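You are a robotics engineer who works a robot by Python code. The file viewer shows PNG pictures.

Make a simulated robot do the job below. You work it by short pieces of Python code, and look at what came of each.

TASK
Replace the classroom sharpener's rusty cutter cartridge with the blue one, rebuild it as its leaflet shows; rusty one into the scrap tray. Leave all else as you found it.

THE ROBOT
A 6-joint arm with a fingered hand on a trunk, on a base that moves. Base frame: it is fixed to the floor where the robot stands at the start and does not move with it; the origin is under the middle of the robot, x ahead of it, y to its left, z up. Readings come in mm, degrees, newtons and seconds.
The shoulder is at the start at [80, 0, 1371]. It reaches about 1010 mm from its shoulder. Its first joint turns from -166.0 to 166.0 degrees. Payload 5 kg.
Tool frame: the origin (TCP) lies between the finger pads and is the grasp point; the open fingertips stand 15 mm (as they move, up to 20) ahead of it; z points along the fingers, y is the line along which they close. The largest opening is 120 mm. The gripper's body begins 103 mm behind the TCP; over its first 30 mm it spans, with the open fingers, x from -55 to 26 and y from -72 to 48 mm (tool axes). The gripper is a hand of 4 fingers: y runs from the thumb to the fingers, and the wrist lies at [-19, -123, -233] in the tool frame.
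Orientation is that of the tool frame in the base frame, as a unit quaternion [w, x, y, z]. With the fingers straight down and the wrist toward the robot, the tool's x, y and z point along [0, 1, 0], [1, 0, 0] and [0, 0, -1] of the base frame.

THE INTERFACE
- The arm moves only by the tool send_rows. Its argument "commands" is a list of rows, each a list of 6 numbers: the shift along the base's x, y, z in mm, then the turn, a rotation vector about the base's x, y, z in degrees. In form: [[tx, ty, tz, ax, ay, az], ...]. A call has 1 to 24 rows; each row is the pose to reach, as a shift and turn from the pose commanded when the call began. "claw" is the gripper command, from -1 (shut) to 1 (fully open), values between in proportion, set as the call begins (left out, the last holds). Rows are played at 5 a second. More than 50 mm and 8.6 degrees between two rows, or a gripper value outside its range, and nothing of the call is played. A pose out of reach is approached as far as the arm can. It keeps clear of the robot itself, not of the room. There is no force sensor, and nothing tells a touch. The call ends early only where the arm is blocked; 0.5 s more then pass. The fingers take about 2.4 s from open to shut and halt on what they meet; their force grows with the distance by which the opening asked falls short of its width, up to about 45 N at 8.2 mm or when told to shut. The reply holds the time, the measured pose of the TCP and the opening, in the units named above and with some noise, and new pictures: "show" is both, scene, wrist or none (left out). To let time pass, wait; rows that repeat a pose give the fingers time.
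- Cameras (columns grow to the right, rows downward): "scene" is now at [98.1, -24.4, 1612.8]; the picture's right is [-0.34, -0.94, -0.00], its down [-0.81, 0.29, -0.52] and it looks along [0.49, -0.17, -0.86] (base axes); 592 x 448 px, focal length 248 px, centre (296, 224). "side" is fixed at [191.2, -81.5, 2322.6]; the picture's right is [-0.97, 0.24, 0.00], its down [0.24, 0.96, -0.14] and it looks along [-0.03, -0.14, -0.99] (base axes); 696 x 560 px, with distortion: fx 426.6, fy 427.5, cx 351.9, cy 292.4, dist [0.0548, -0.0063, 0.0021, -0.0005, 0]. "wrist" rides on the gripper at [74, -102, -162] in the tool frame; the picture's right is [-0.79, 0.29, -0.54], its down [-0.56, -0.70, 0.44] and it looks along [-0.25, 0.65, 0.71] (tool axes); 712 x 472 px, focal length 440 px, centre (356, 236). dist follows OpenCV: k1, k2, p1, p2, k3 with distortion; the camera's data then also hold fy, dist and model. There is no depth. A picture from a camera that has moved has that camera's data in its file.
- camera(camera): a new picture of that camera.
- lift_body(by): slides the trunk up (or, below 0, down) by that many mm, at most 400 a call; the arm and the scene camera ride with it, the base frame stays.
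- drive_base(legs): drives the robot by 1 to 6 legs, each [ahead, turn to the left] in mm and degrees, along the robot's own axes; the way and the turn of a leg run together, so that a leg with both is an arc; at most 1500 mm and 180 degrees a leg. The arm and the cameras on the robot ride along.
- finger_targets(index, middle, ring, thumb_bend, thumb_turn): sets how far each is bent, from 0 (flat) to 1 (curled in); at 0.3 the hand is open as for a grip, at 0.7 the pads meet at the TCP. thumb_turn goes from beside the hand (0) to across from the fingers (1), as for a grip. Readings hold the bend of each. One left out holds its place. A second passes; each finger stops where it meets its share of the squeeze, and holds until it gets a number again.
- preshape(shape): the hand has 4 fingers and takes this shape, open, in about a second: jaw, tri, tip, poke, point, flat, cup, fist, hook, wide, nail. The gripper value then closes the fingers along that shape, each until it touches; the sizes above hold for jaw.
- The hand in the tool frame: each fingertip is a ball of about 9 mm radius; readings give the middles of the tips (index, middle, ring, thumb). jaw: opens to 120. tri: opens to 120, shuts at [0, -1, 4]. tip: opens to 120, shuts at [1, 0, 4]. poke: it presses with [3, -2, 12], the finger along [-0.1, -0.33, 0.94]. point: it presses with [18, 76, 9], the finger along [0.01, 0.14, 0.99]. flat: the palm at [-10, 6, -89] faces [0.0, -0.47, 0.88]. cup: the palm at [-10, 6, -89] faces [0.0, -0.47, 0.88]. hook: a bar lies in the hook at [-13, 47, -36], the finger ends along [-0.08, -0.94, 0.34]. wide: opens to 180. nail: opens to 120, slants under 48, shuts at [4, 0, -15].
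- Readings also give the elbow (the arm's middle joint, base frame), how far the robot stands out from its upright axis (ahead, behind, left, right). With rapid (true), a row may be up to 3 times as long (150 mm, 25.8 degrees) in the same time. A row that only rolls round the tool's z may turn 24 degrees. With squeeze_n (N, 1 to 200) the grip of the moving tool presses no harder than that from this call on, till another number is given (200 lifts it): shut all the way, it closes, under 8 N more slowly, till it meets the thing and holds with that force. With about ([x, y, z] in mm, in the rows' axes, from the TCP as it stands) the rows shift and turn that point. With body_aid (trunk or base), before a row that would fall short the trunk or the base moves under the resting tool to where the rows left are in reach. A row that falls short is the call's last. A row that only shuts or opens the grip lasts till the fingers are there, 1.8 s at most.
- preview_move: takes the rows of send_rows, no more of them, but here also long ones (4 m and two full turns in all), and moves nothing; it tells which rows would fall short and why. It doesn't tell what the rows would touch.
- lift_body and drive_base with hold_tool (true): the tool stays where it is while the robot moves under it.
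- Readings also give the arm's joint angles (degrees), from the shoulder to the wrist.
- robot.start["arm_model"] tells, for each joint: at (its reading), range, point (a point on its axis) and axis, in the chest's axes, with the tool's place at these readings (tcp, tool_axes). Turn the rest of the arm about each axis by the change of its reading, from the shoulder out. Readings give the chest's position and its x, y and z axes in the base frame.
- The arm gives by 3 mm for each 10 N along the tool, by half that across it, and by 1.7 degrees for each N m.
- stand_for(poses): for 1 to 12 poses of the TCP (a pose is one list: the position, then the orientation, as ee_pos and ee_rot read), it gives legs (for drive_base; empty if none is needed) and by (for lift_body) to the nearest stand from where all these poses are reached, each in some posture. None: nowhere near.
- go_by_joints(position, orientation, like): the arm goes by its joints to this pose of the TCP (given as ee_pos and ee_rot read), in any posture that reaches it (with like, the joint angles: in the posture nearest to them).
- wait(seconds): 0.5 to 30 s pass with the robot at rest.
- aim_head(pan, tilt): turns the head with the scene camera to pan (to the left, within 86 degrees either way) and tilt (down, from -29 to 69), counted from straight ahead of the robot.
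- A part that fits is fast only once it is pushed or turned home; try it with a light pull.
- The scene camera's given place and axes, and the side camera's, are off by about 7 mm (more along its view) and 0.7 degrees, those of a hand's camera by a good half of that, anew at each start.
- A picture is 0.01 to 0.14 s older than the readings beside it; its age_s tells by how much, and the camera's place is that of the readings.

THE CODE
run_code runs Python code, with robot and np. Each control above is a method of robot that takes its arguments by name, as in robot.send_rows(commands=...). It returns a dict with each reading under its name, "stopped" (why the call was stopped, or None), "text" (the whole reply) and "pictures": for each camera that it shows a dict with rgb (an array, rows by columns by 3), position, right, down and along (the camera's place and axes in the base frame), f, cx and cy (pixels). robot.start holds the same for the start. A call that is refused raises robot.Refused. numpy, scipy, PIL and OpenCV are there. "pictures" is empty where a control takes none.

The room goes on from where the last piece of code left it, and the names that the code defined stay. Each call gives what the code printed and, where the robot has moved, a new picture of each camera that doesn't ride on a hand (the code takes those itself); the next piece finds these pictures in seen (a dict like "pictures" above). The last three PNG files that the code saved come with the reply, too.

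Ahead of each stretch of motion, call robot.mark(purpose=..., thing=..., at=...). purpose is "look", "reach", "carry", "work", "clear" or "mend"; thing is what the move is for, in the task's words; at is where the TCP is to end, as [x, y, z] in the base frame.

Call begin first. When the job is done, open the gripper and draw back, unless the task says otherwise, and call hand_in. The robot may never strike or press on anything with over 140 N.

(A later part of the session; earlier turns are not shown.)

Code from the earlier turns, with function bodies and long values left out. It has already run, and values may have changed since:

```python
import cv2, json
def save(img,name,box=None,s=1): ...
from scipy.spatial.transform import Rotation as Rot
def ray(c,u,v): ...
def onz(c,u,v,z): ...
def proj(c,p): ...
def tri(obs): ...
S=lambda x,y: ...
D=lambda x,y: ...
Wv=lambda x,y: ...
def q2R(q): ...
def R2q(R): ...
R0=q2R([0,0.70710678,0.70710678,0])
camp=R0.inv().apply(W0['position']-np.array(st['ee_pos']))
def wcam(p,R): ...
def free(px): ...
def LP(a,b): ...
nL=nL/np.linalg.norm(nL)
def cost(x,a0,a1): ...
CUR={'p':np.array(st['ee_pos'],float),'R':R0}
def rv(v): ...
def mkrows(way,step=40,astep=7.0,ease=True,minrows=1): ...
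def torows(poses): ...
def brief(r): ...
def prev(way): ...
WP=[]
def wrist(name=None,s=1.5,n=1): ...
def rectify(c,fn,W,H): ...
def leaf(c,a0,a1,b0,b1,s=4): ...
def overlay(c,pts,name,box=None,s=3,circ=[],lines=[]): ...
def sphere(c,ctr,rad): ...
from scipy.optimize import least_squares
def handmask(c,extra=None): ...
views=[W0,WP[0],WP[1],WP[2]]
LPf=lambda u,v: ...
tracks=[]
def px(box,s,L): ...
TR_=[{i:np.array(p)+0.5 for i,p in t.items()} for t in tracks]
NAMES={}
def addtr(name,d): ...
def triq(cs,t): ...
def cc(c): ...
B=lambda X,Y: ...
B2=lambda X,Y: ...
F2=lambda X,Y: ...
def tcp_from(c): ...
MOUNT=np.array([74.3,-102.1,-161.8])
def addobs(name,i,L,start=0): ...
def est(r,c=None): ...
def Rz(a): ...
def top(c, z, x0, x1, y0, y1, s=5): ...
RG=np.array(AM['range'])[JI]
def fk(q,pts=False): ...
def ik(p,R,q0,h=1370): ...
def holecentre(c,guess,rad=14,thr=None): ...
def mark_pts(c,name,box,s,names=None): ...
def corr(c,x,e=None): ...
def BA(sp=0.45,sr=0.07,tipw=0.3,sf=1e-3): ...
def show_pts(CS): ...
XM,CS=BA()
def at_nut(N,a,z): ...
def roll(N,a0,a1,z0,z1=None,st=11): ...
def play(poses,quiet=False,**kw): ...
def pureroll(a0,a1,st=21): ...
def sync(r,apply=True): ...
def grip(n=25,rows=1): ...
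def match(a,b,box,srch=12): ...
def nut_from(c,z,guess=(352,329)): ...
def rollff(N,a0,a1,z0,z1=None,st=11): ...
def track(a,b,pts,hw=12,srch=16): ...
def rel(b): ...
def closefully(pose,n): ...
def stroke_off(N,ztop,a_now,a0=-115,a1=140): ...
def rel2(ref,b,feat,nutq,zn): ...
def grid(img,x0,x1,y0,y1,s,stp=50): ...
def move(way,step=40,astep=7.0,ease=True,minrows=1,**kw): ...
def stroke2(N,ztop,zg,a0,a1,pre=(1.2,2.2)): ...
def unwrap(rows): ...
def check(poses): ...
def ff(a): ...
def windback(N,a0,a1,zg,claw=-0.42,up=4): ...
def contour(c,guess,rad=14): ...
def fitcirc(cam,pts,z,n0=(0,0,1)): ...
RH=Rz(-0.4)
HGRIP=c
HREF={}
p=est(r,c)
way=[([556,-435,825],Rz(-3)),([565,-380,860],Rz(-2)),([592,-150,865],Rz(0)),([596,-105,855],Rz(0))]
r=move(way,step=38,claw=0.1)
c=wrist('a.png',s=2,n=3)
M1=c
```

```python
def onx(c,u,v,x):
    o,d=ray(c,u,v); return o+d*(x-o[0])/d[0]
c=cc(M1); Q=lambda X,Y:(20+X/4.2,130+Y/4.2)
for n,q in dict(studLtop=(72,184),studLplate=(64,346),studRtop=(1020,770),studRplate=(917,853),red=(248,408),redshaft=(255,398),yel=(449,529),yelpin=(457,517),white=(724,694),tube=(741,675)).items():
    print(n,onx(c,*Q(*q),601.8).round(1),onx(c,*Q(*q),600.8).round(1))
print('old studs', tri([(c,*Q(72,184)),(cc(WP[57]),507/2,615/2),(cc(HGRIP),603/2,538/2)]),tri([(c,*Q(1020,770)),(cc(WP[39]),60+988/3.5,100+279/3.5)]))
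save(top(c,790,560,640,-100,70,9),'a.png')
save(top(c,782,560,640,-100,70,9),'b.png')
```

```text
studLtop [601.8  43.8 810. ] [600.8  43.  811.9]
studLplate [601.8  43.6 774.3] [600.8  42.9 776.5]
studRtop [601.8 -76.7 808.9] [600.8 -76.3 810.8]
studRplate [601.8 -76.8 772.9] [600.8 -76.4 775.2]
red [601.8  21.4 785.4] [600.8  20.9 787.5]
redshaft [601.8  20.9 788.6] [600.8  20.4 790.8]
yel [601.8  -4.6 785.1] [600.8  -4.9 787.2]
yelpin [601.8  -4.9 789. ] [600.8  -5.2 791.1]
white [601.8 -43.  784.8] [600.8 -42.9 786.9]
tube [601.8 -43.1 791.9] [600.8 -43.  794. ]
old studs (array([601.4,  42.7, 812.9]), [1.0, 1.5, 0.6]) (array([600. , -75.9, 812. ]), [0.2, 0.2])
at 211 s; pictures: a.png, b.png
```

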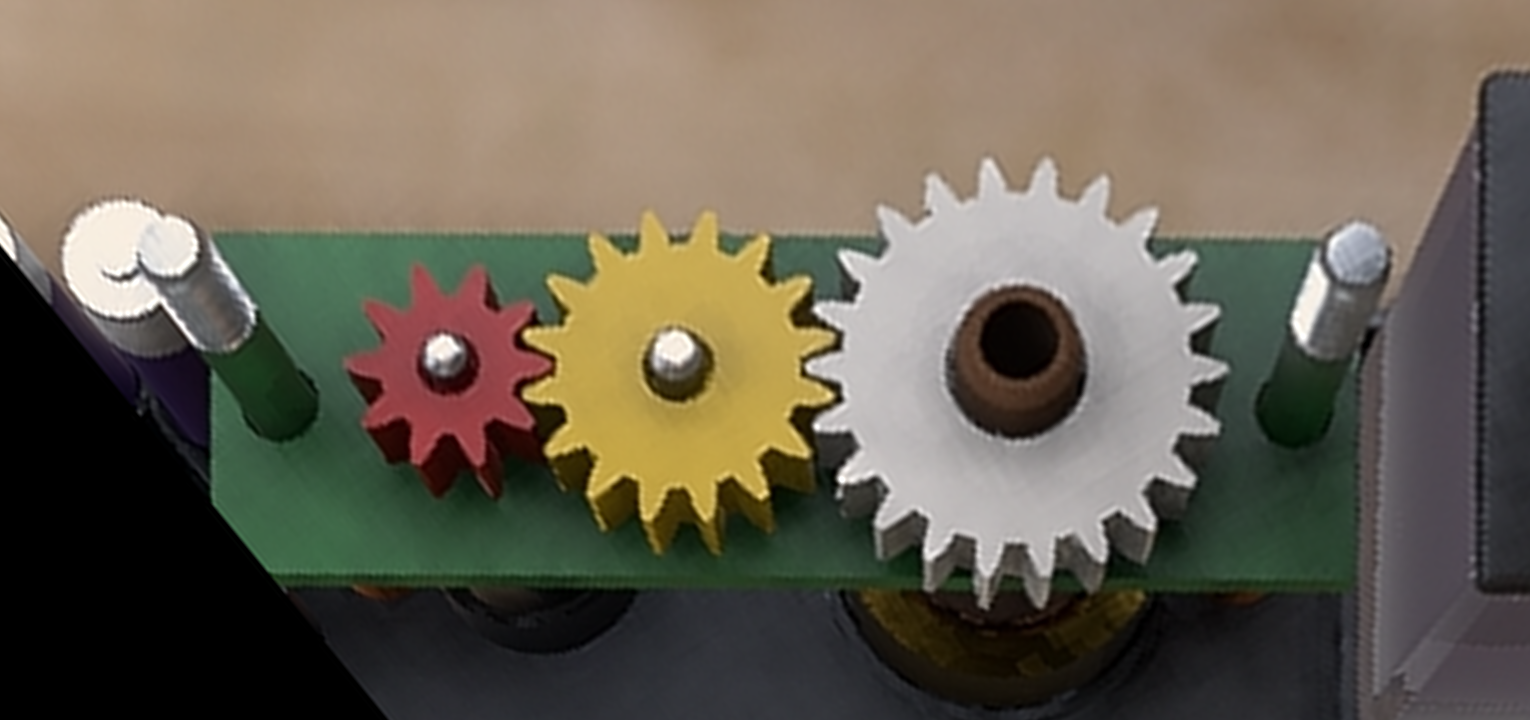

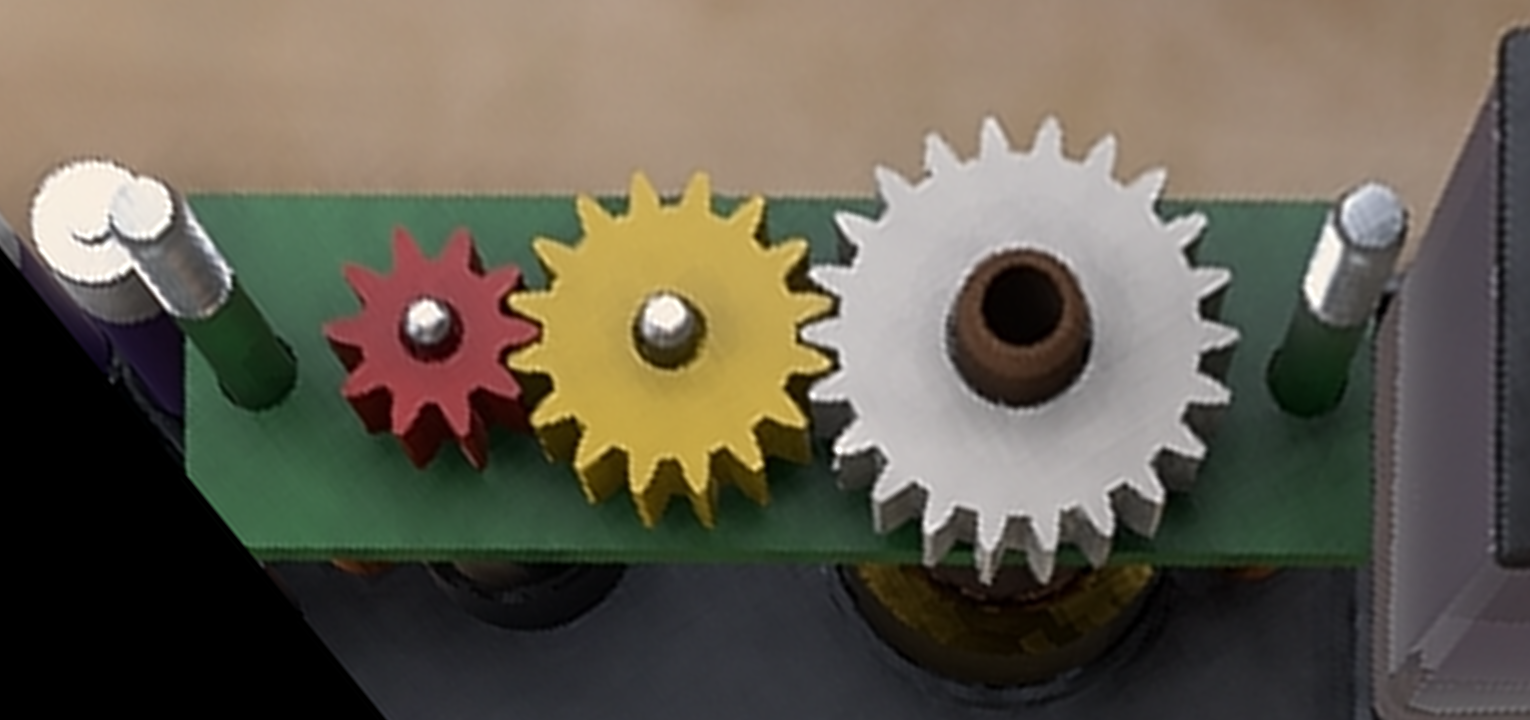

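```python
tg={'gear':([602,-43,788],Rz(0)),'gearup':([602,-43,860],Rz(0)),'rack':([733,128,752],Rz(0)),'rest':([820,-40,738],Rz(-5)),'tray':([937,180,780],Rz(10)),'trayup':([930,180,830],Rz(10)),'tray-tilt5':([937,180,780],rv([0,-6,10])*R0),'blue':([594,-276,778],Rz(0))}
for h in (1370,1300,1250,1200,1160):
    print(h)
    for n,(P_,R_) in tg.items():
        q,e=ik(P_,R_,np.array([0,20,80,0,-60,0.]),h);print('   ',n,q.round(0),round(e,1))
c1,c2=cc(WP[36]),cc(HREF[892][0])
save(np.vstack([WP[36]['rgb'][0:130,370:550],HREF[892][0]['rgb'][0:130,150:330]]),'a.png',None,5.5)
```

```text
1370
    gear [  9.   4. 102.   6. -69.  -9.] 0.0
    gearup [  9.   6. 111.   5. -81.  -8.] 0.0
    rack [-12.  24.  68.  -8. -56.  14.] 0.0
    rest [  5.  41.  36.  -0. -40.   1.] 0.0
    tray [-11.  57.  12.  -4. -22.   5.] 67.6
    trayup [-11.  60.  12.  -3. -28.   3.] 43.6
    tray-tilt5 [-11.  56.  12.  -6. -18.   7.] 58.2
    blue [ 37.  16.  84.  23. -71. -39.] 0.0
1300
    gear [  9.   6. 111.   5. -81.  -8.] 0.0
    gearup [  9.  11. 118.   5. -93.  -7.] 0.0
    rack [-12.  24.  79.  -8. -67.  12.] 0.0
    rest [  5.  37.  55.  -0. -55.   1.] 0.0
    tray [-11.  62.  12.  -2. -30.   3.] 42.2
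    trayup [-11.  66.  12.  -1. -37.   2.] 23.1
    tray-tilt5 [-11.  61.  12.  -4. -25.   4.] 30.7
    blue [ 37.  17.  94.  22. -81. -35.] 0.0
1250
    gear [  9.   9. 116.   5. -89.  -7.] 0.0
    gearup [   9.   15.  122.    5. -101.   -6.] 0.0
    rack [-12.  25.  86.  -7. -75.  11.] 0.0
    rest [  5.  37.  63.  -0. -63.   1.] 0.0
    tray [-11.  66.  12.  -2. -36.   2.] 28.1
    trayup [-11.  70.  12.  -1. -42.   2.] 12.4
    tray-tilt5 [-11.  65.  12.  -2. -31.   3.] 15.3
    blue [ 37.  20.  99.  21. -88. -32.] 0.0
1200
    gear [  9.  13. 121.   5. -97.  -6.] 0.0
    gearup [   9.   21.  125.    6. -109.   -5.] 0.0
    rack [-12.  28.  91.  -7. -82.  10.] 0.0
    rest [  5.  38.  70.  -0. -71.   0.] 0.0
    tray [-11.  70.  12.  -1. -41.   2.] 17.2
    trayup [-11.  74.  12.  -1. -48.   1.] 4.5
    tray-tilt5 [-11.  69.  12.  -2. -37.   2.] 3.5
    blue [ 37.  23. 104.  21. -95. -29.] 0.0
1160
    gear [   9.   17.  123.    6. -104.   -6.] 0.0
    gearup [   9.   26.  127.    6. -116.   -5.] 0.0
    rack [-12.  30.  94.  -7. -88.  10.] 0.0
    rest [  5.  40.  74.  -0. -76.   0.] 0.0
    tray [-11.  73.  12.  -1. -46.   1.] 10.7
    trayup [-11.  77.  12.  -1. -52.   1.] 0.2
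    tray-tilt5 [-11.  66.  25.  -1. -48.   1.] 0.0
    blue [  37.   26.  106.   22. -101.  -27.] 0.0
at 211 s; pictures: a.png
```

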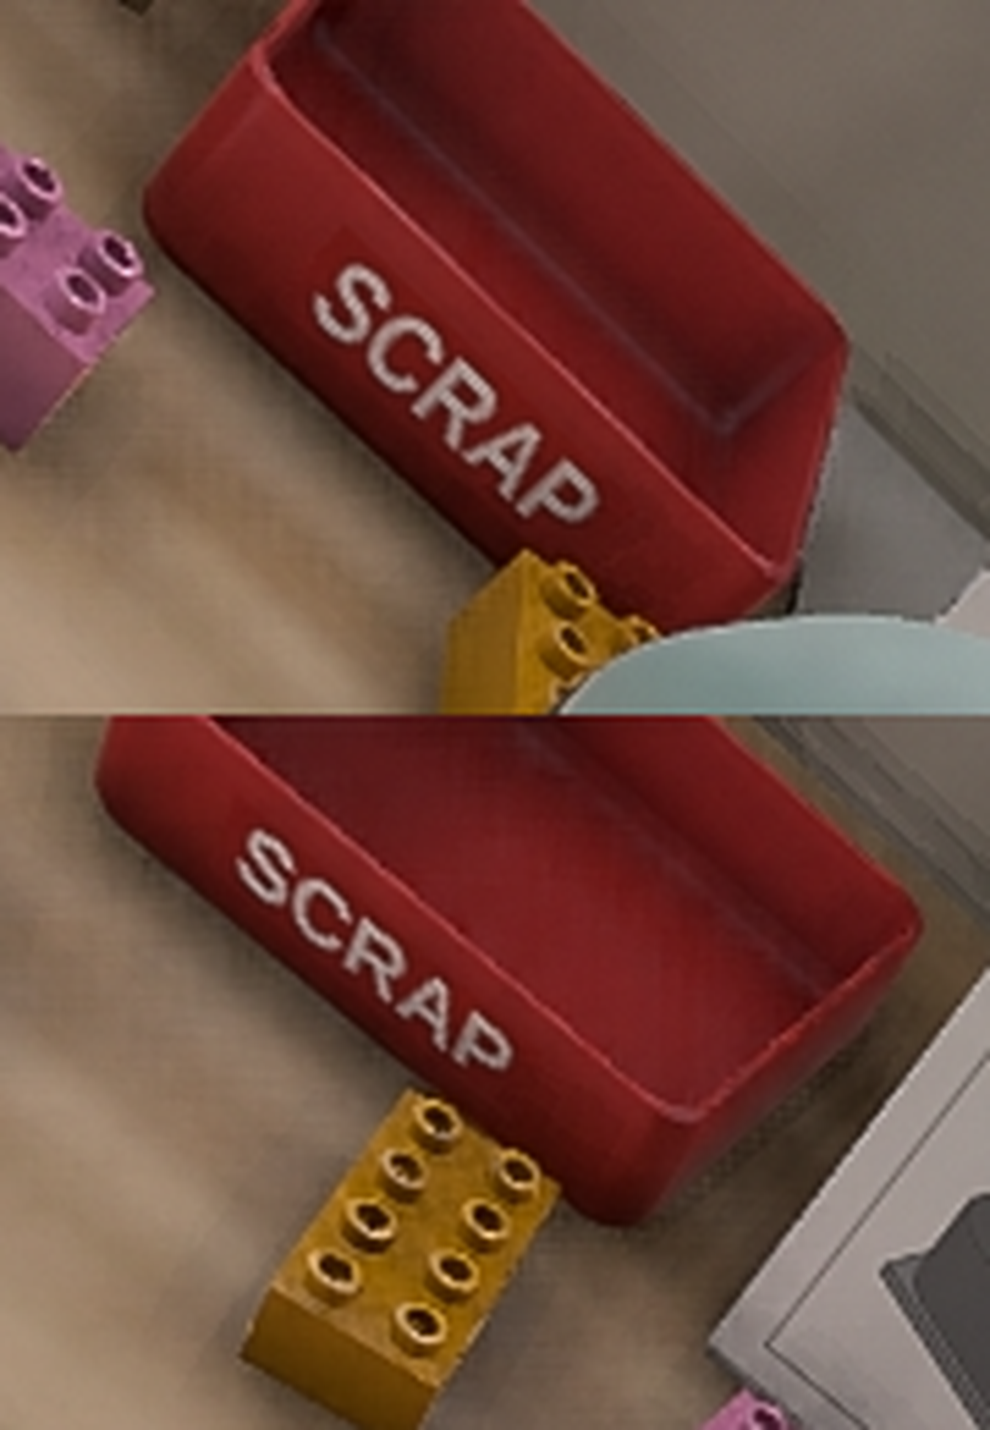

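```python
def yawrange(P_,h):
    res=[]
    for sgn in(-1,1):
        q=np.array([0,5,100,0,-75,0.]);a=0
        while abs(a)<220:
            q,e=ik(P_,Rz(a),q,h)
            if e>0.5 or (q<RG[:,0]+1).any() or (q>RG[:,1]-1).any() or q[2]<20: break
            a+=sgn*5
        res.append(a-sgn*5)
    return res
for dx in (90,120,140):
  for h in (1370,1400,1430,1480,1510):
    o=[]
    for n in ('gear','gearup','rest','tray'):
        P_,R_=tg[n];q,e=ik(np.array(P_)+[10*(n=='tray')-dx,0,0],R_,np.array([0,20,80,0,-60,0.]),h);o.append((n,q[[1,2,4]].round(0).tolist(),round(e)))
    print(dx,h,o,yawrange([602-dx,-75,833],h),yawrange([602-dx,44,833],h))
```

```text
90 1370 [('gear', [-9.0, 115.0, -70.0], 0), ('gearup', [-6.0, 125.0, -83.0], 0), ('rest', [22.0, 69.0, -54.0], 0), ('tray', [56.0, 12.0, -30.0], 9)] [-90, 75] [-75, 90]
90 1400 [('gear', [-9.0, 110.0, -65.0], 0), ('gearup', [-7.0, 121.0, -77.0], 0), ('rest', [23.0, 62.0, -48.0], 0), ('tray', [54.0, 12.0, -25.0], 21)] [-100, 85] [-85, 100]
90 1430 [('gear', [-9.0, 106.0, -60.0], 0), ('gearup', [-8.0, 117.0, -72.0], 0), ('rest', [24.0, 55.0, -42.0], 0), ('tray', [51.0, 12.0, -22.0], 35)] [-105, 95] [-90, 110]
90 1480 [('gear', [-9.0, 97.0, -52.0], 0), ('gearup', [-9.0, 109.0, -64.0], 0), ('rest', [29.0, 37.0, -29.0], 0), ('tray', [48.0, 12.0, -16.0], 61)] [-125, 120] [-110, 130]
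90 1510 [('gear', [-8.0, 91.0, -47.0], 0), ('gearup', [-9.0, 104.0, -59.0], 0), ('rest', [39.0, 12.0, -13.0], 3), ('tray', [46.0, 12.0, -13.0], 78)] [-150, 160] [-130, 170]
120 1370 [('gear', [-13.0, 119.0, -70.0], 0), ('gearup', [-10.0, 129.0, -83.0], 0), ('rest', [17.0, 76.0, -56.0], 0), ('tray', [45.0, 35.0, -43.0], 0)] [-90, 70] [-70, 90]
120 1400 [('gear', [-13.0, 114.0, -65.0], 0), ('gearup', [-11.0, 125.0, -77.0], 0), ('rest', [18.0, 70.0, -51.0], 0), ('tray', [54.0, 12.0, -28.0], 0)] [-95, 80] [-80, 95]
120 1430 [('gear', [-13.0, 109.0, -60.0], 0), ('gearup', [-12.0, 121.0, -72.0], 0), ('rest', [19.0, 63.0, -45.0], 0), ('tray', [51.0, 12.0, -24.0], 14)] [-105, 90] [-85, 105]
120 1480 [('gear', [-13.0, 100.0, -52.0], 0), ('gearup', [-13.0, 113.0, -63.0], 0), ('rest', [22.0, 49.0, -34.0], 0), ('tray', [47.0, 12.0, -18.0], 40)] [-120, 110] [-100, 125]
120 1510 [('gear', [-12.0, 94.0, -47.0], 0), ('gearup', [-13.0, 108.0, -58.0], 0), ('rest', [26.0, 37.0, -26.0], 0), ('tray', [45.0, 12.0, -15.0], 57)] [-135, 130] [-115, 145]
140 1370 [('gear', [-16.0, 121.0, -70.0], 0), ('gearup', [-13.0, 131.0, -82.0], 0), ('rest', [14.0, 80.0, -57.0], 0), ('tray', [40.0, 45.0, -48.0], 0)] [-90, 70] [-70, 85]
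140 1400 [('gear', [-16.0, 116.0, -64.0], 0), ('gearup', [-14.0, 127.0, -77.0], 0), ('rest', [14.0, 75.0, -52.0], 0), ('tray', [42.0, 36.0, -41.0], 0)] [-95, 75] [-75, 95]
140 1430 [('gear', [-16.0, 111.0, -59.0], 0), ('gearup', [-15.0, 123.0, -72.0], 0), ('rest', [15.0, 68.0, -47.0], 0), ('tray', [51.0, 12.0, -26.0], 0)] [-105, 85] [-85, 100]
140 1480 [('gear', [-15.0, 102.0, -51.0], 0), ('gearup', [-16.0, 115.0, -63.0], 0), ('rest', [18.0, 55.0, -36.0], 0), ('tray', [47.0, 12.0, -19.0], 26)] [-120, 105] [-100, 120]
140 1510 [('gear', [-15.0, 97.0, -46.0], 0), ('gearup', [-16.0, 110.0, -58.0], 0), ('rest', [21.0, 45.0, -29.0], 0), ('tray', [45.0, 12.0, -15.0], 43)] [-130, 120] [-110, 135]
at 211 s; pictures: none, as the robot has not moved
```

```python
r=robot.drive_base(legs=[[130,0]],hold_tool=True); brief(r); print(r['robot x, y, heading'],r['joint angles'])
r=robot.lift_body(by=-40,hold_tool=True); brief(r); print(r['text'])
CUR['R']=q2R(r['ee_rot'])
sync(r)
c=wrist('a.png',s=2,n=2); est(r,c); M2=c
for bx in((160,265,230,330),(225,160,315,215),(155,15,235,75)): print(match(M1,M2,bx,srch=14))
for P_ in ([601.8,-43,785],[750,-50,744],[830,75,744]): print(proj(cc(M2),P_)-proj(cc(M1),P_))
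```

```text
t 213.8 pos [596.1, -108.5, 853.6] rotvs R0 [-0.2  0.1 -0.2] w 65.8 stop None
[127.3, -1.9, -0.0] [25.5, -11.7, 0.0, 118.8, 15.5, -73.5, -25.5]
t 215.1 pos [595.8, -108.4, 854.0] rotvs R0 [-0.2  0.1 -0.2] w 65.8 stop None
time_s: 215.1
ee_pos: [595.8, -108.4, 854.0]
ee_rot: [0.001, 0.709, 0.706, -0.002]
gripper_width: 65.8
shape: tri
bend: [0.48, 0.48, 0.95, 0.48, 1.0]
fingertips: [[12.0, 41.5, 4.8], [-10.9, 41.8, 5.1], [-32.9, -8.0, -65.0], [-0.5, -42.5, 3.4]]
joint angles: [25.5, -10.2, 0.0, 124.6, 15.0, -80.4, -23.5]
elbow: [180.2, 11.8, 981.4]
trunk travel left (down, up): [-669.0, 171.0]
robot x, y, heading: [127.1, -1.9, -0.0]
stands out: [548.0, 296.0, 338.0, 338.0]
chest position: [128.9, -0.7, 1387.9]
chest axes: [[1.0, -0.0022, -0.0001], [0.0022, 1.0, 0.0], [0.0001, 0.0, 1.0]]
head pan, tilt: [-19.6, 58.8]
sync [ 596.03 -108.32  853.05] was [ 596. -105.  855.] spread [0.34 0.18 0.2 ]
wrist pic 68 [ 493.9  -33.5 1015.2]
est [ 595.71 -108.54  853.79] err [-0.32 -0.22  0.73]
(array([-1.12, -0.77], dtype=float32), 0.99)
(array([-0.65, -0.47], dtype=float32), 0.92)
(array([-1.02, -0.03], dtype=float32), 0.96)
[-3.09218708  0.59701884]
[-1.98673378  0.80133786]
[-1.96304578  1.38177337]
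at 215 s; pictures: scene, side, a.png
```

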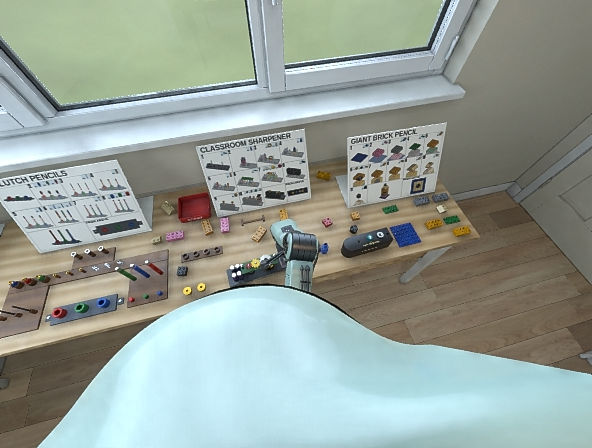

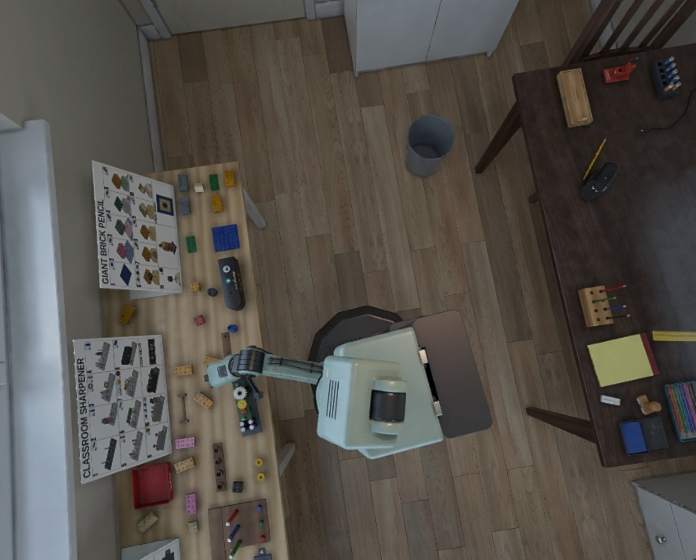

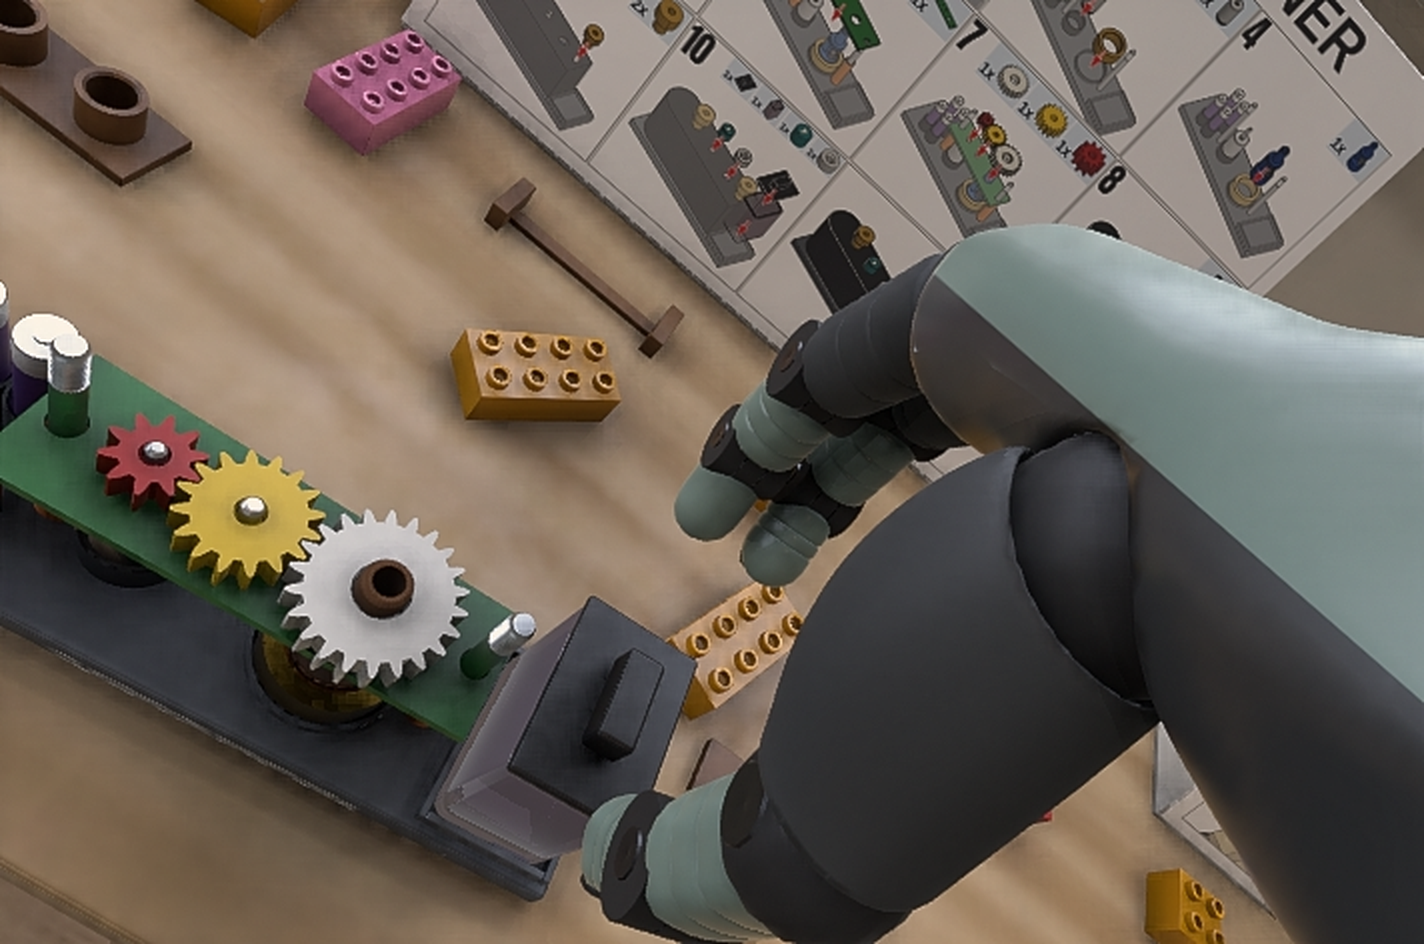

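```python
R00=Rz(0)
r=move([([600,-55,845],R00),([601.3,-42.5,828],R00),([601.3,-42.5,808],R00)],step=22,claw=0.1)
c=wrist(None,n=2); est(r,c); M3=c
save(c['rgb'],'b.png',(130,170,450,450),4.5)
```

```text
t 216.6 pos [599.8, -42.4, 807.8] rotvs R0 [0.1 0.1 0.3] w 65.8 stop None
wrist pic 69 [497.9  30.7 971.2]
est [599.93 -42.69 808.48] err [-1.37 -0.19  0.48]
at 217 s; pictures: scene, side, b.png
```

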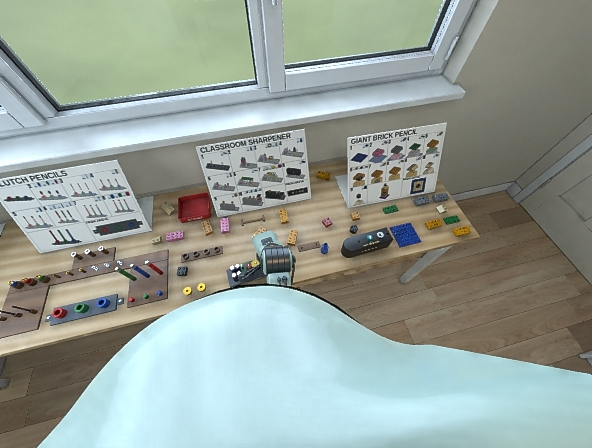

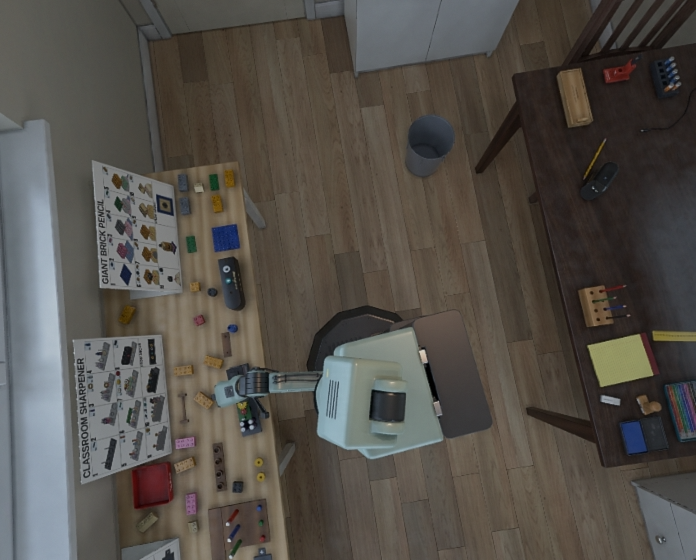

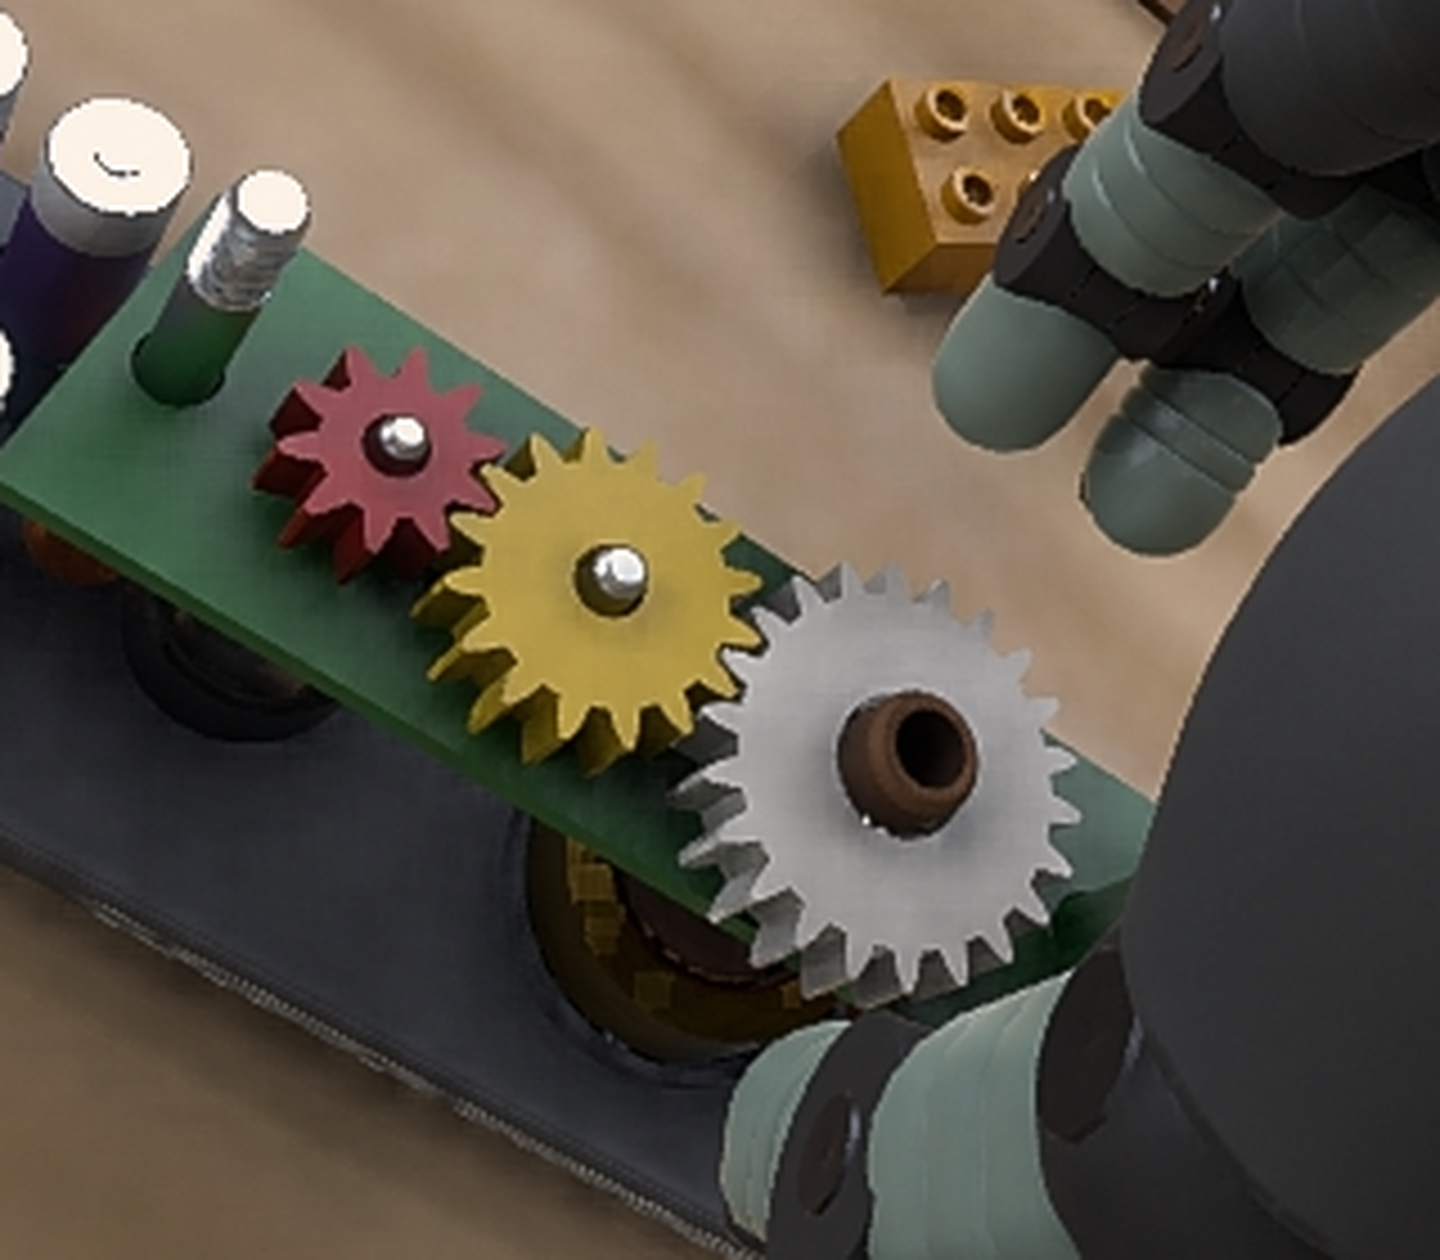

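```python
Q3=lambda X,Y:(130+X/4.5,170+Y/4.5)
c1,c3=cc(M1),cc(M3)
pairs=dict(studLtop=((72,184),(272,203)),studLplate=((64,346),(178,368)),red=((248,408),(397,444)),redtooth=((211,327),(352,348)),redtooth2=((210,487),(374,552)),yel=((449,529),(612,580)),yeltooth=((447,667),(629,750)),yeltooth2=((605,538),(761,582)),white=((724,694),(901,762)),wt=((906,699),(1080,818)),wt2=((520,692),(697,778)),tube=((741,675),(928,742)),orb=((951,174),(948,108)))
for n,(a,b) in pairs.items(): print(n,tri([(c1,*Q(*a)),(c3,*Q3(*b))]))
```

```text
studLtop (array([599.7,  42.1, 815.5]), [0.7, 0.7])
studLplate (array([600.2,  42.2, 779.6]), [0.8, 0.8])
red (array([600.1,  20.5, 790.6]), [0.7, 0.7])
redtooth (array([605.9,  29.4, 791.7]), [0.7, 0.7])
redtooth2 (array([588.5,  16.8, 792.1]), [0.2, 0.2])
yel (array([599.6,  -5.2, 791.2]), [0.6, 0.6])
yeltooth (array([585.1, -14.9, 790.5]), [0.5, 0.5])
yeltooth2 (array([609.5, -19.8, 790.4]), [0.6, 0.6])
white (array([599.9, -42.6, 790.5]), [0.7, 0.7])
wt (array([605.4, -62. , 797.1]), [2.4, 2.4])
wt2 (array([587.4, -23. , 788.7]), [0.3, 0.3])
tube (array([600.9, -42.8, 795.2]), [0.7, 0.7])
orb (array([731.3, -25.9, 746.8]), [1.0, 1.0])
at 217 s; pictures: none, as the robot has not moved
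```

```python
def gray(c):
    if 'g' not in c: c['g']=cv2.cvtColor(c['rgb'],cv2.COLOR_RGB2GRAY).astype(np.float32)
    return c['g']
def projN(c,Pw):
    p=Pw-c['position'];z=p@c['along'];return np.stack([c['cx']+c['f']*(p@c['right'])/z,c['cy']+c['f']*(p@c['down'])/z],-1)
def find(cref,qref,cnew,P,nrm,hw=8,srch=7):
    if (P-cnew['position'])@cnew['along']<50: return None
    q=proj(cnew,P);u0,v0=int(q[0]),int(q[1])
    if not(hw+srch<=u0<712-hw-srch-1 and hw+srch<=v0<472-hw-srch-1): return None
    uu,vv=np.meshgrid(np.arange(-hw,hw+1)+q[0],np.arange(-hw,hw+1)+q[1])
    d=cnew['along']+((uu-cnew['cx'])/cnew['f'])[...,None]*cnew['right']+((vv-cnew['cy'])/cnew['f'])[...,None]*cnew['down']
    Pw=cnew['position']+d*(((P-cnew['position'])@nrm)/(d@nrm))[...,None]
    m=projN(cref,Pw)+(qref-proj(cref,P))-0.5
    if m.min()<0 or m[...,0].max()>711 or m[...,1].max()>471: return None
    T=cv2.remap(gray(cref),m[...,0].astype(np.float32),m[...,1].astype(np.float32),cv2.INTER_CUBIC)
    T=cv2.GaussianBlur(T,(0,0),0.6)
    Sx=cv2.GaussianBlur(gray(cnew)[v0-hw-srch:v0+hw+srch+1,u0-hw-srch:u0+hw+srch+1],(0,0),0.6)
    M=cv2.matchTemplate(Sx,T,cv2.TM_CCOEFF_NORMED);_,mx,_,(x,y)=cv2.minMaxLoc(M)
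    if x in(0,2*srch) or y in (0,2*srch): return None
    dx=0.5*(M[y,x-1]-M[y,x+1])/(M[y,x-1]-2*M[y,x]+M[y,x+1]);dy=0.5*(M[y-1,x]-M[y+1,x])/(M[y-1,x]-2*M[y,x]+M[y+1,x])
    return np.array([u0+0.5+x+dx-srch,v0+0.5+y+dy-srch]),mx
NLEAF=len(tracks)
INV={k:n for n,k in NAMES.items()}
def static(k): return k<NLEAF or INV.get(k,'top')[:3] not in('top','lid','mec')
def observe(cnew,LM,thr=0.88):
    out={}
    for k,t in enumerate(TR_):
        if not static(k): continue
        P=LM[k];dn=P-cnew['position'];dn/=np.linalg.norm(dn)
        def ang(i):
            d=P-CS[i]['position'];return -(d@dn)/np.linalg.norm(d)
        i=min(t,key=ang)
        f=find(CS[i],t[i],cnew,P,nL if k<NLEAF else np.array([0,0,1.]),hw=11 if k<NLEAF else 8)
        if f and f[1]>thr: out[k]=f[0]
    return out
VI={}
for w_ in (5,57,58,62,67,68,69,39,13,25,36,63):
    LM=[triq(CS,t) for t in TR_]
    cn=cc(WP[w_]);ob=observe(cn,LM)
    if ob:
        E=np.array([ob[k]-proj(cn,LM[k]) for k in ob]);med=np.median(E,0)
        ob={k:q for (k,q),e in zip(ob.items(),E) if np.linalg.norm(e-med)<3}
    print(w_,len(ob),sum(k>=NLEAF for k in ob))
    if len(ob)>=3:
        views.append(WP[w_]);CS.append(cn);VI[w_]=len(views)-1
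        for k,q in ob.items(): TR_[k][VI[w_]]=q
del pairs['wt'],pairs['orb']
MEC={}
for n,(a,b) in pairs.items():
    MEC[n]=len(TR_);NAMES['mec'+n]=len(TR_);TR_.append({VI[67]:np.array(Q(*a)),VI[69]:np.array(Q3(*b))})
TR_[MEC['studLtop']].update({VI[57]:np.array([507/2,615/2])})
INV={k:n for n,k in NAMES.items()}
XM,CS=BA(sp=0.55,sr=0.08);show_pts(CS)
for n,k in MEC.items(): print(n,triq(CS,TR_[k]).round(1))
```

```text
5 73 30
57 46 10
58 51 10
62 31 5
67 78 33
68 79 34
69 59 15
39 0 0
13 0 0
25 0 0
36 1 0
63 0 0
cost 234.60199892722162 1677 mount [ 2.08  0.   -0.05  0.2   0.1   0.23 -0.  ] sd [0.76 0.68 0.91 0.08 0.07 0.06 0.  ]
[[-0.14 -0.17 -0.41 -0.04  0.1  -0.03]
 [ 0.02  0.21 -0.17 -0.    0.01 -0.01]
 [ 0.09 -0.16  0.42 -0.01 -0.02 -0.  ]
 [-0.81 -0.15  0.27 -0.05 -0.11  0.08]
 [ 0.36  0.88 -0.09  0.02 -0.01  0.08]
 [ 0.13 -0.03 -0.68 -0.    0.08  0.04]
 [-0.11 -0.63 -0.32 -0.    0.01 -0.14]
 [-1.06 -0.36 -0.07  0.03  0.04 -0.05]
 [-1.1  -0.06  0.24 -0.03 -0.07  0.01]
 [ 1.02 -0.11  0.61 -0.03 -0.02  0.07]
 [-0.37 -0.41  0.15 -0.04 -0.01 -0.01]
 [ 1.16  0.14  0.85  0.02 -0.03  0.02]
 [ 0.51  0.51 -0.34  0.02  0.03 -0.06]
 [ 0.33  0.34 -0.46  0.05  0.07 -0.  ]]
pink0 [810.8  87.  744. ]; pink7 [855.2  64.1 744.8]; rest8 [811.9   9.5 723.3]; rest11 [803.1 -89.1 722.6]; orA0 [ 669.4 -154.7  743.1]; lid1 [624.  -92.7 797.1]; orB0 [766.5 -62.2 742.8]; orB2_0 [735.2 -25.5 743.1]; orB2_5 [752.3 -72.4 745. ]; top0 [596.6 -74.4 827.7]; top1 [597.6 -41.3 811.1]; top2 [590.2   2.5 814.6]; top3 [584.7   2.6 802.8]; top4 [602.4   5.9 815.1]; top5 [602.6  -1.1 814.3]; rack0 [731.7 127.6 741.7]; rack1 [746.7 106.4 725. ]; rack2 [714.2 109.6 723.7]; 
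studLtop [601.3  42.9 814. ]
studLplate [601.7  43.  778. ]
red [601.6  21.  789. ]
redtooth [607.5  30.1 790. ]
redtooth2 [589.9  17.4 790.7]
yel [601.2  -4.8 789.5]
yeltooth [586.5 -14.5 789. ]
yeltooth2 [611.2 -19.6 788.5]
white [601.5 -42.5 788.6]
wt2 [588.8 -22.7 787.1]
tube [602.6 -42.8 793.3]
at 217 s; pictures: none, as the robot has not moved
```

```python
LM=[triq(CS,t) for t in TR_]
CT=cc(wcam([0,0,0],Rot.identity())); CT['position']=CT['position']+(MOUNT-camp)
def tcp_of(cn):
    A=np.array([cn['right'],cn['down'],cn['along']]).T;At=np.array([CT['right'],CT['down'],CT['along']]).T
    R=Rot.from_matrix(A@At.T);return cn['position']-R.apply(CT['position']),R
def loc(c,r=None,verbose=True):
    e0=np.zeros(6); sp=0.55
    if r is not None:
        p,R=tcp_from(c); e0[:3]=(np.array(r['ee_pos'])-p)/2; e0[3:]=np.degrees((q2R(r['ee_rot'])*R.inv()).as_rotvec())/2; sp=0.4
    cn=corr(c,XM,e0);ob=observe(cn,LM)
    K=list(ob)
    if len(K)>=4:
        Pw=np.array([LM[k] for k in K]);Qo=np.array([ob[k] for k in K])
        def f(e):
            E=(projN(corr(c,XM,e),Pw)-Qo)/0.5
            E=E/np.sqrt(np.sqrt(1+(E*E).sum(1,keepdims=True)/2))*min(1,np.sqrt(20/len(K)))
            return np.concatenate([E.ravel(),(e[:3]-e0[:3])/sp,(e[3:]-e0[3:])/0.08])
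        e0=least_squares(f,e0).x; cn=corr(c,XM,e0)
    p,R=tcp_of(cn)
    if verbose: print('loc n',len(K),'tcp',p.round(2),'err',(p-CUR['p']).round(2),'rot err',np.degrees((R*CUR['R'].inv()).as_rotvec()).round(2))
    cn['tcp']=p;cn['R']=R
    return cn
def snap(r,n=1): return loc(wrist(None,n=n),r)
WG=np.array([601.5,-42.6,788.7]);YG=np.array([601.4,-4.8,789]);RGr=np.array([601.6,21.1,789])
r=move([([602.2,-42.5,790.2],R00)],step=8)
c=snap(r); WOPEN=c
overlay(c,[WG],'a.png',(170,170,450,450),4,circ=[(WG,24),(WG,7.5),(YG,18),(RGr,12)])
```

```text
t 217.6 pos [601.0, -42.6, 789.2] rotvs R0 [0.1 0.1 0.3] w 65.8 stop None
wrist pic 70 [499.8  31.3 952.9]
loc n 52 tcp [601.29 -42.25 789.71] err [-0.91  0.25 -0.49] rot err [0.15 0.19 0.27]
at 218 s; pictures: scene, side, a.png
```

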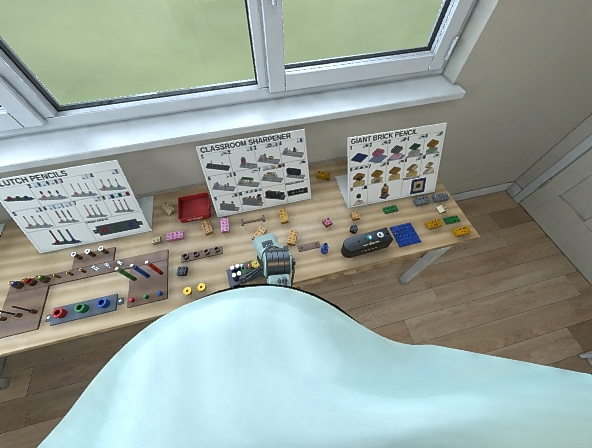

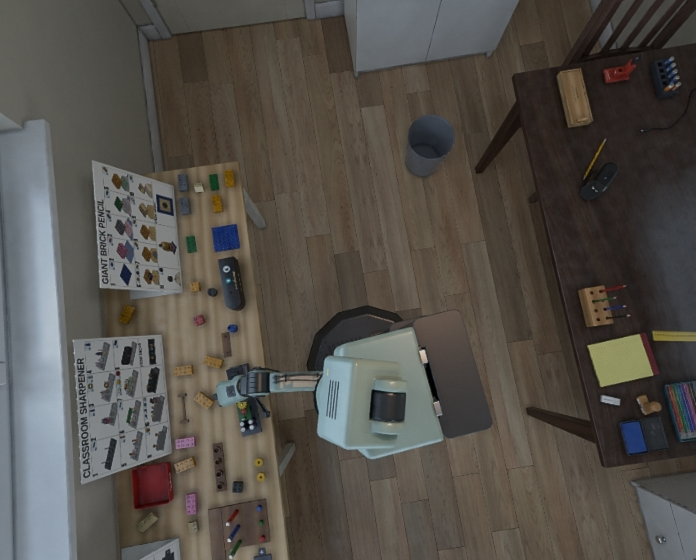

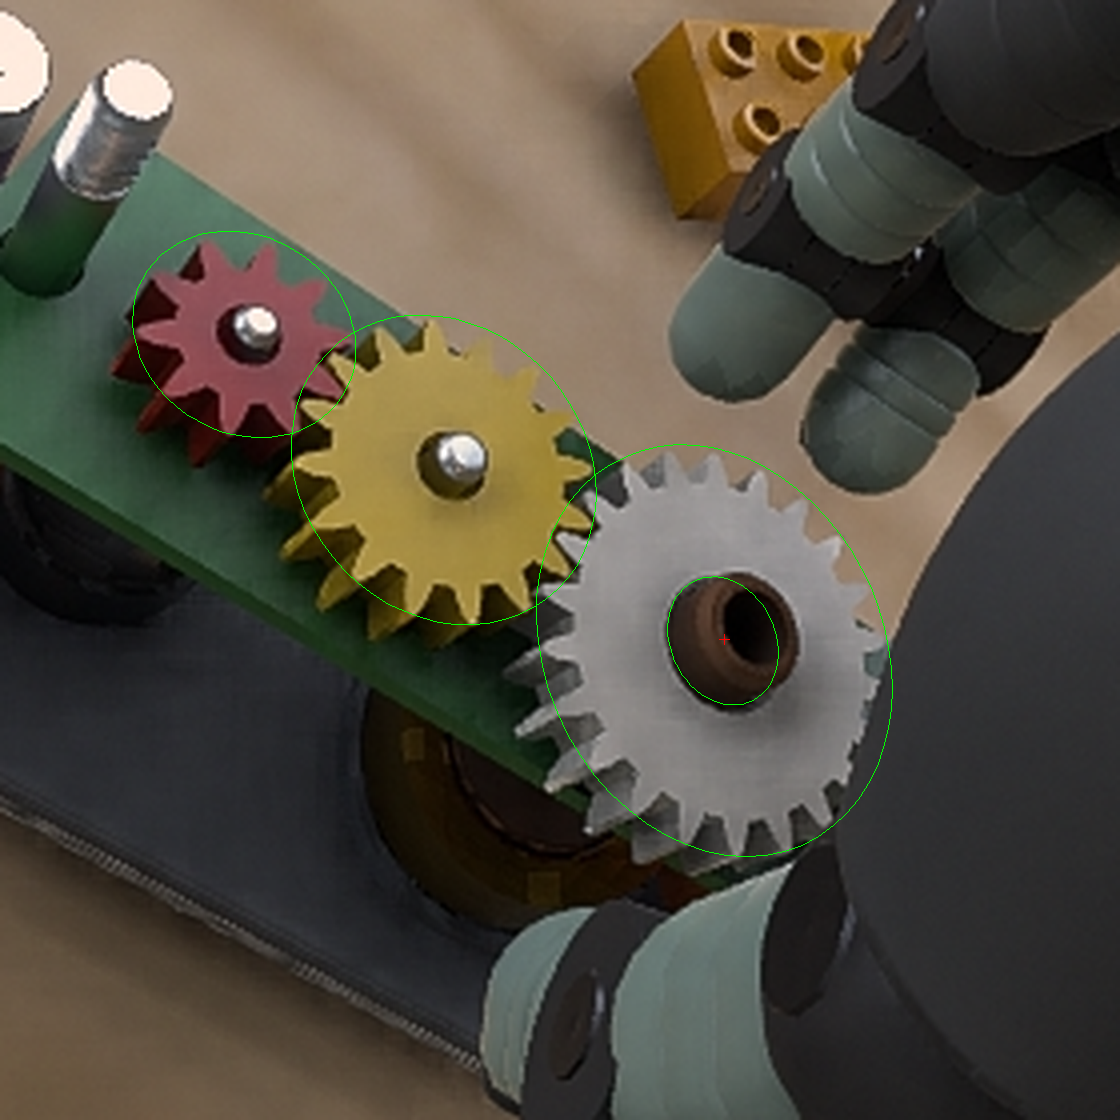

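```python
CUR['R']=rv([0.1,0.15,0.25])*CUR['R']
r=play([(CUR['p'].copy(),CUR['R'])],claw=-1,squeeze_n=12); print(r['fingertips'])
c=snap(r); WGRIP=c
robot.mark(purpose='carry',thing='white gear',at=[734,168,753])
r=move([([601.8,-42.5,796],R00)],step=3)
c=snap(r); WL1=c; print(r['fingertips'])
save(np.hstack([WGRIP['rgb'][170:450,170:450],c['rgb'][170:450,170:450]]),'a.png',None,2.8)
```

```text
t 219.1 pos [601.1, -42.6, 789.6] rotvs R0 [0.1 0.1 0.3] w 40.1 stop None
[[11.1, 27.9, 5.2], [-11.0, 28.1, 5.3], [-32.7, -8.1, -68.5], [0.3, -32.5, 2.3]]
wrist pic 71 [499.8  31.4 953.1]
loc n 54 tcp [601.48 -42.29 790.24] err [-0.72  0.21  0.04] rot err [ 0.03 -0.03  0.03]
t 219.8 pos [600.8, -42.8, 795.8] rotvs R0 [ 0.1  0.1 -0.2] w 38.4 stop None
wrist pic 72 [501.8  31.8 957.2]
loc n 52 tcp [602.29 -42.49 795.81] err [ 0.49  0.01 -0.19] rot err [ 0.17  0.02 -0.2 ]
[[12.4, 27.2, 4.2], [-10.5, 27.0, 5.0], [-33.5, -7.0, -74.8], [-0.4, -31.0, 2.5]]
at 220 s; pictures: scene, side, a.png
```

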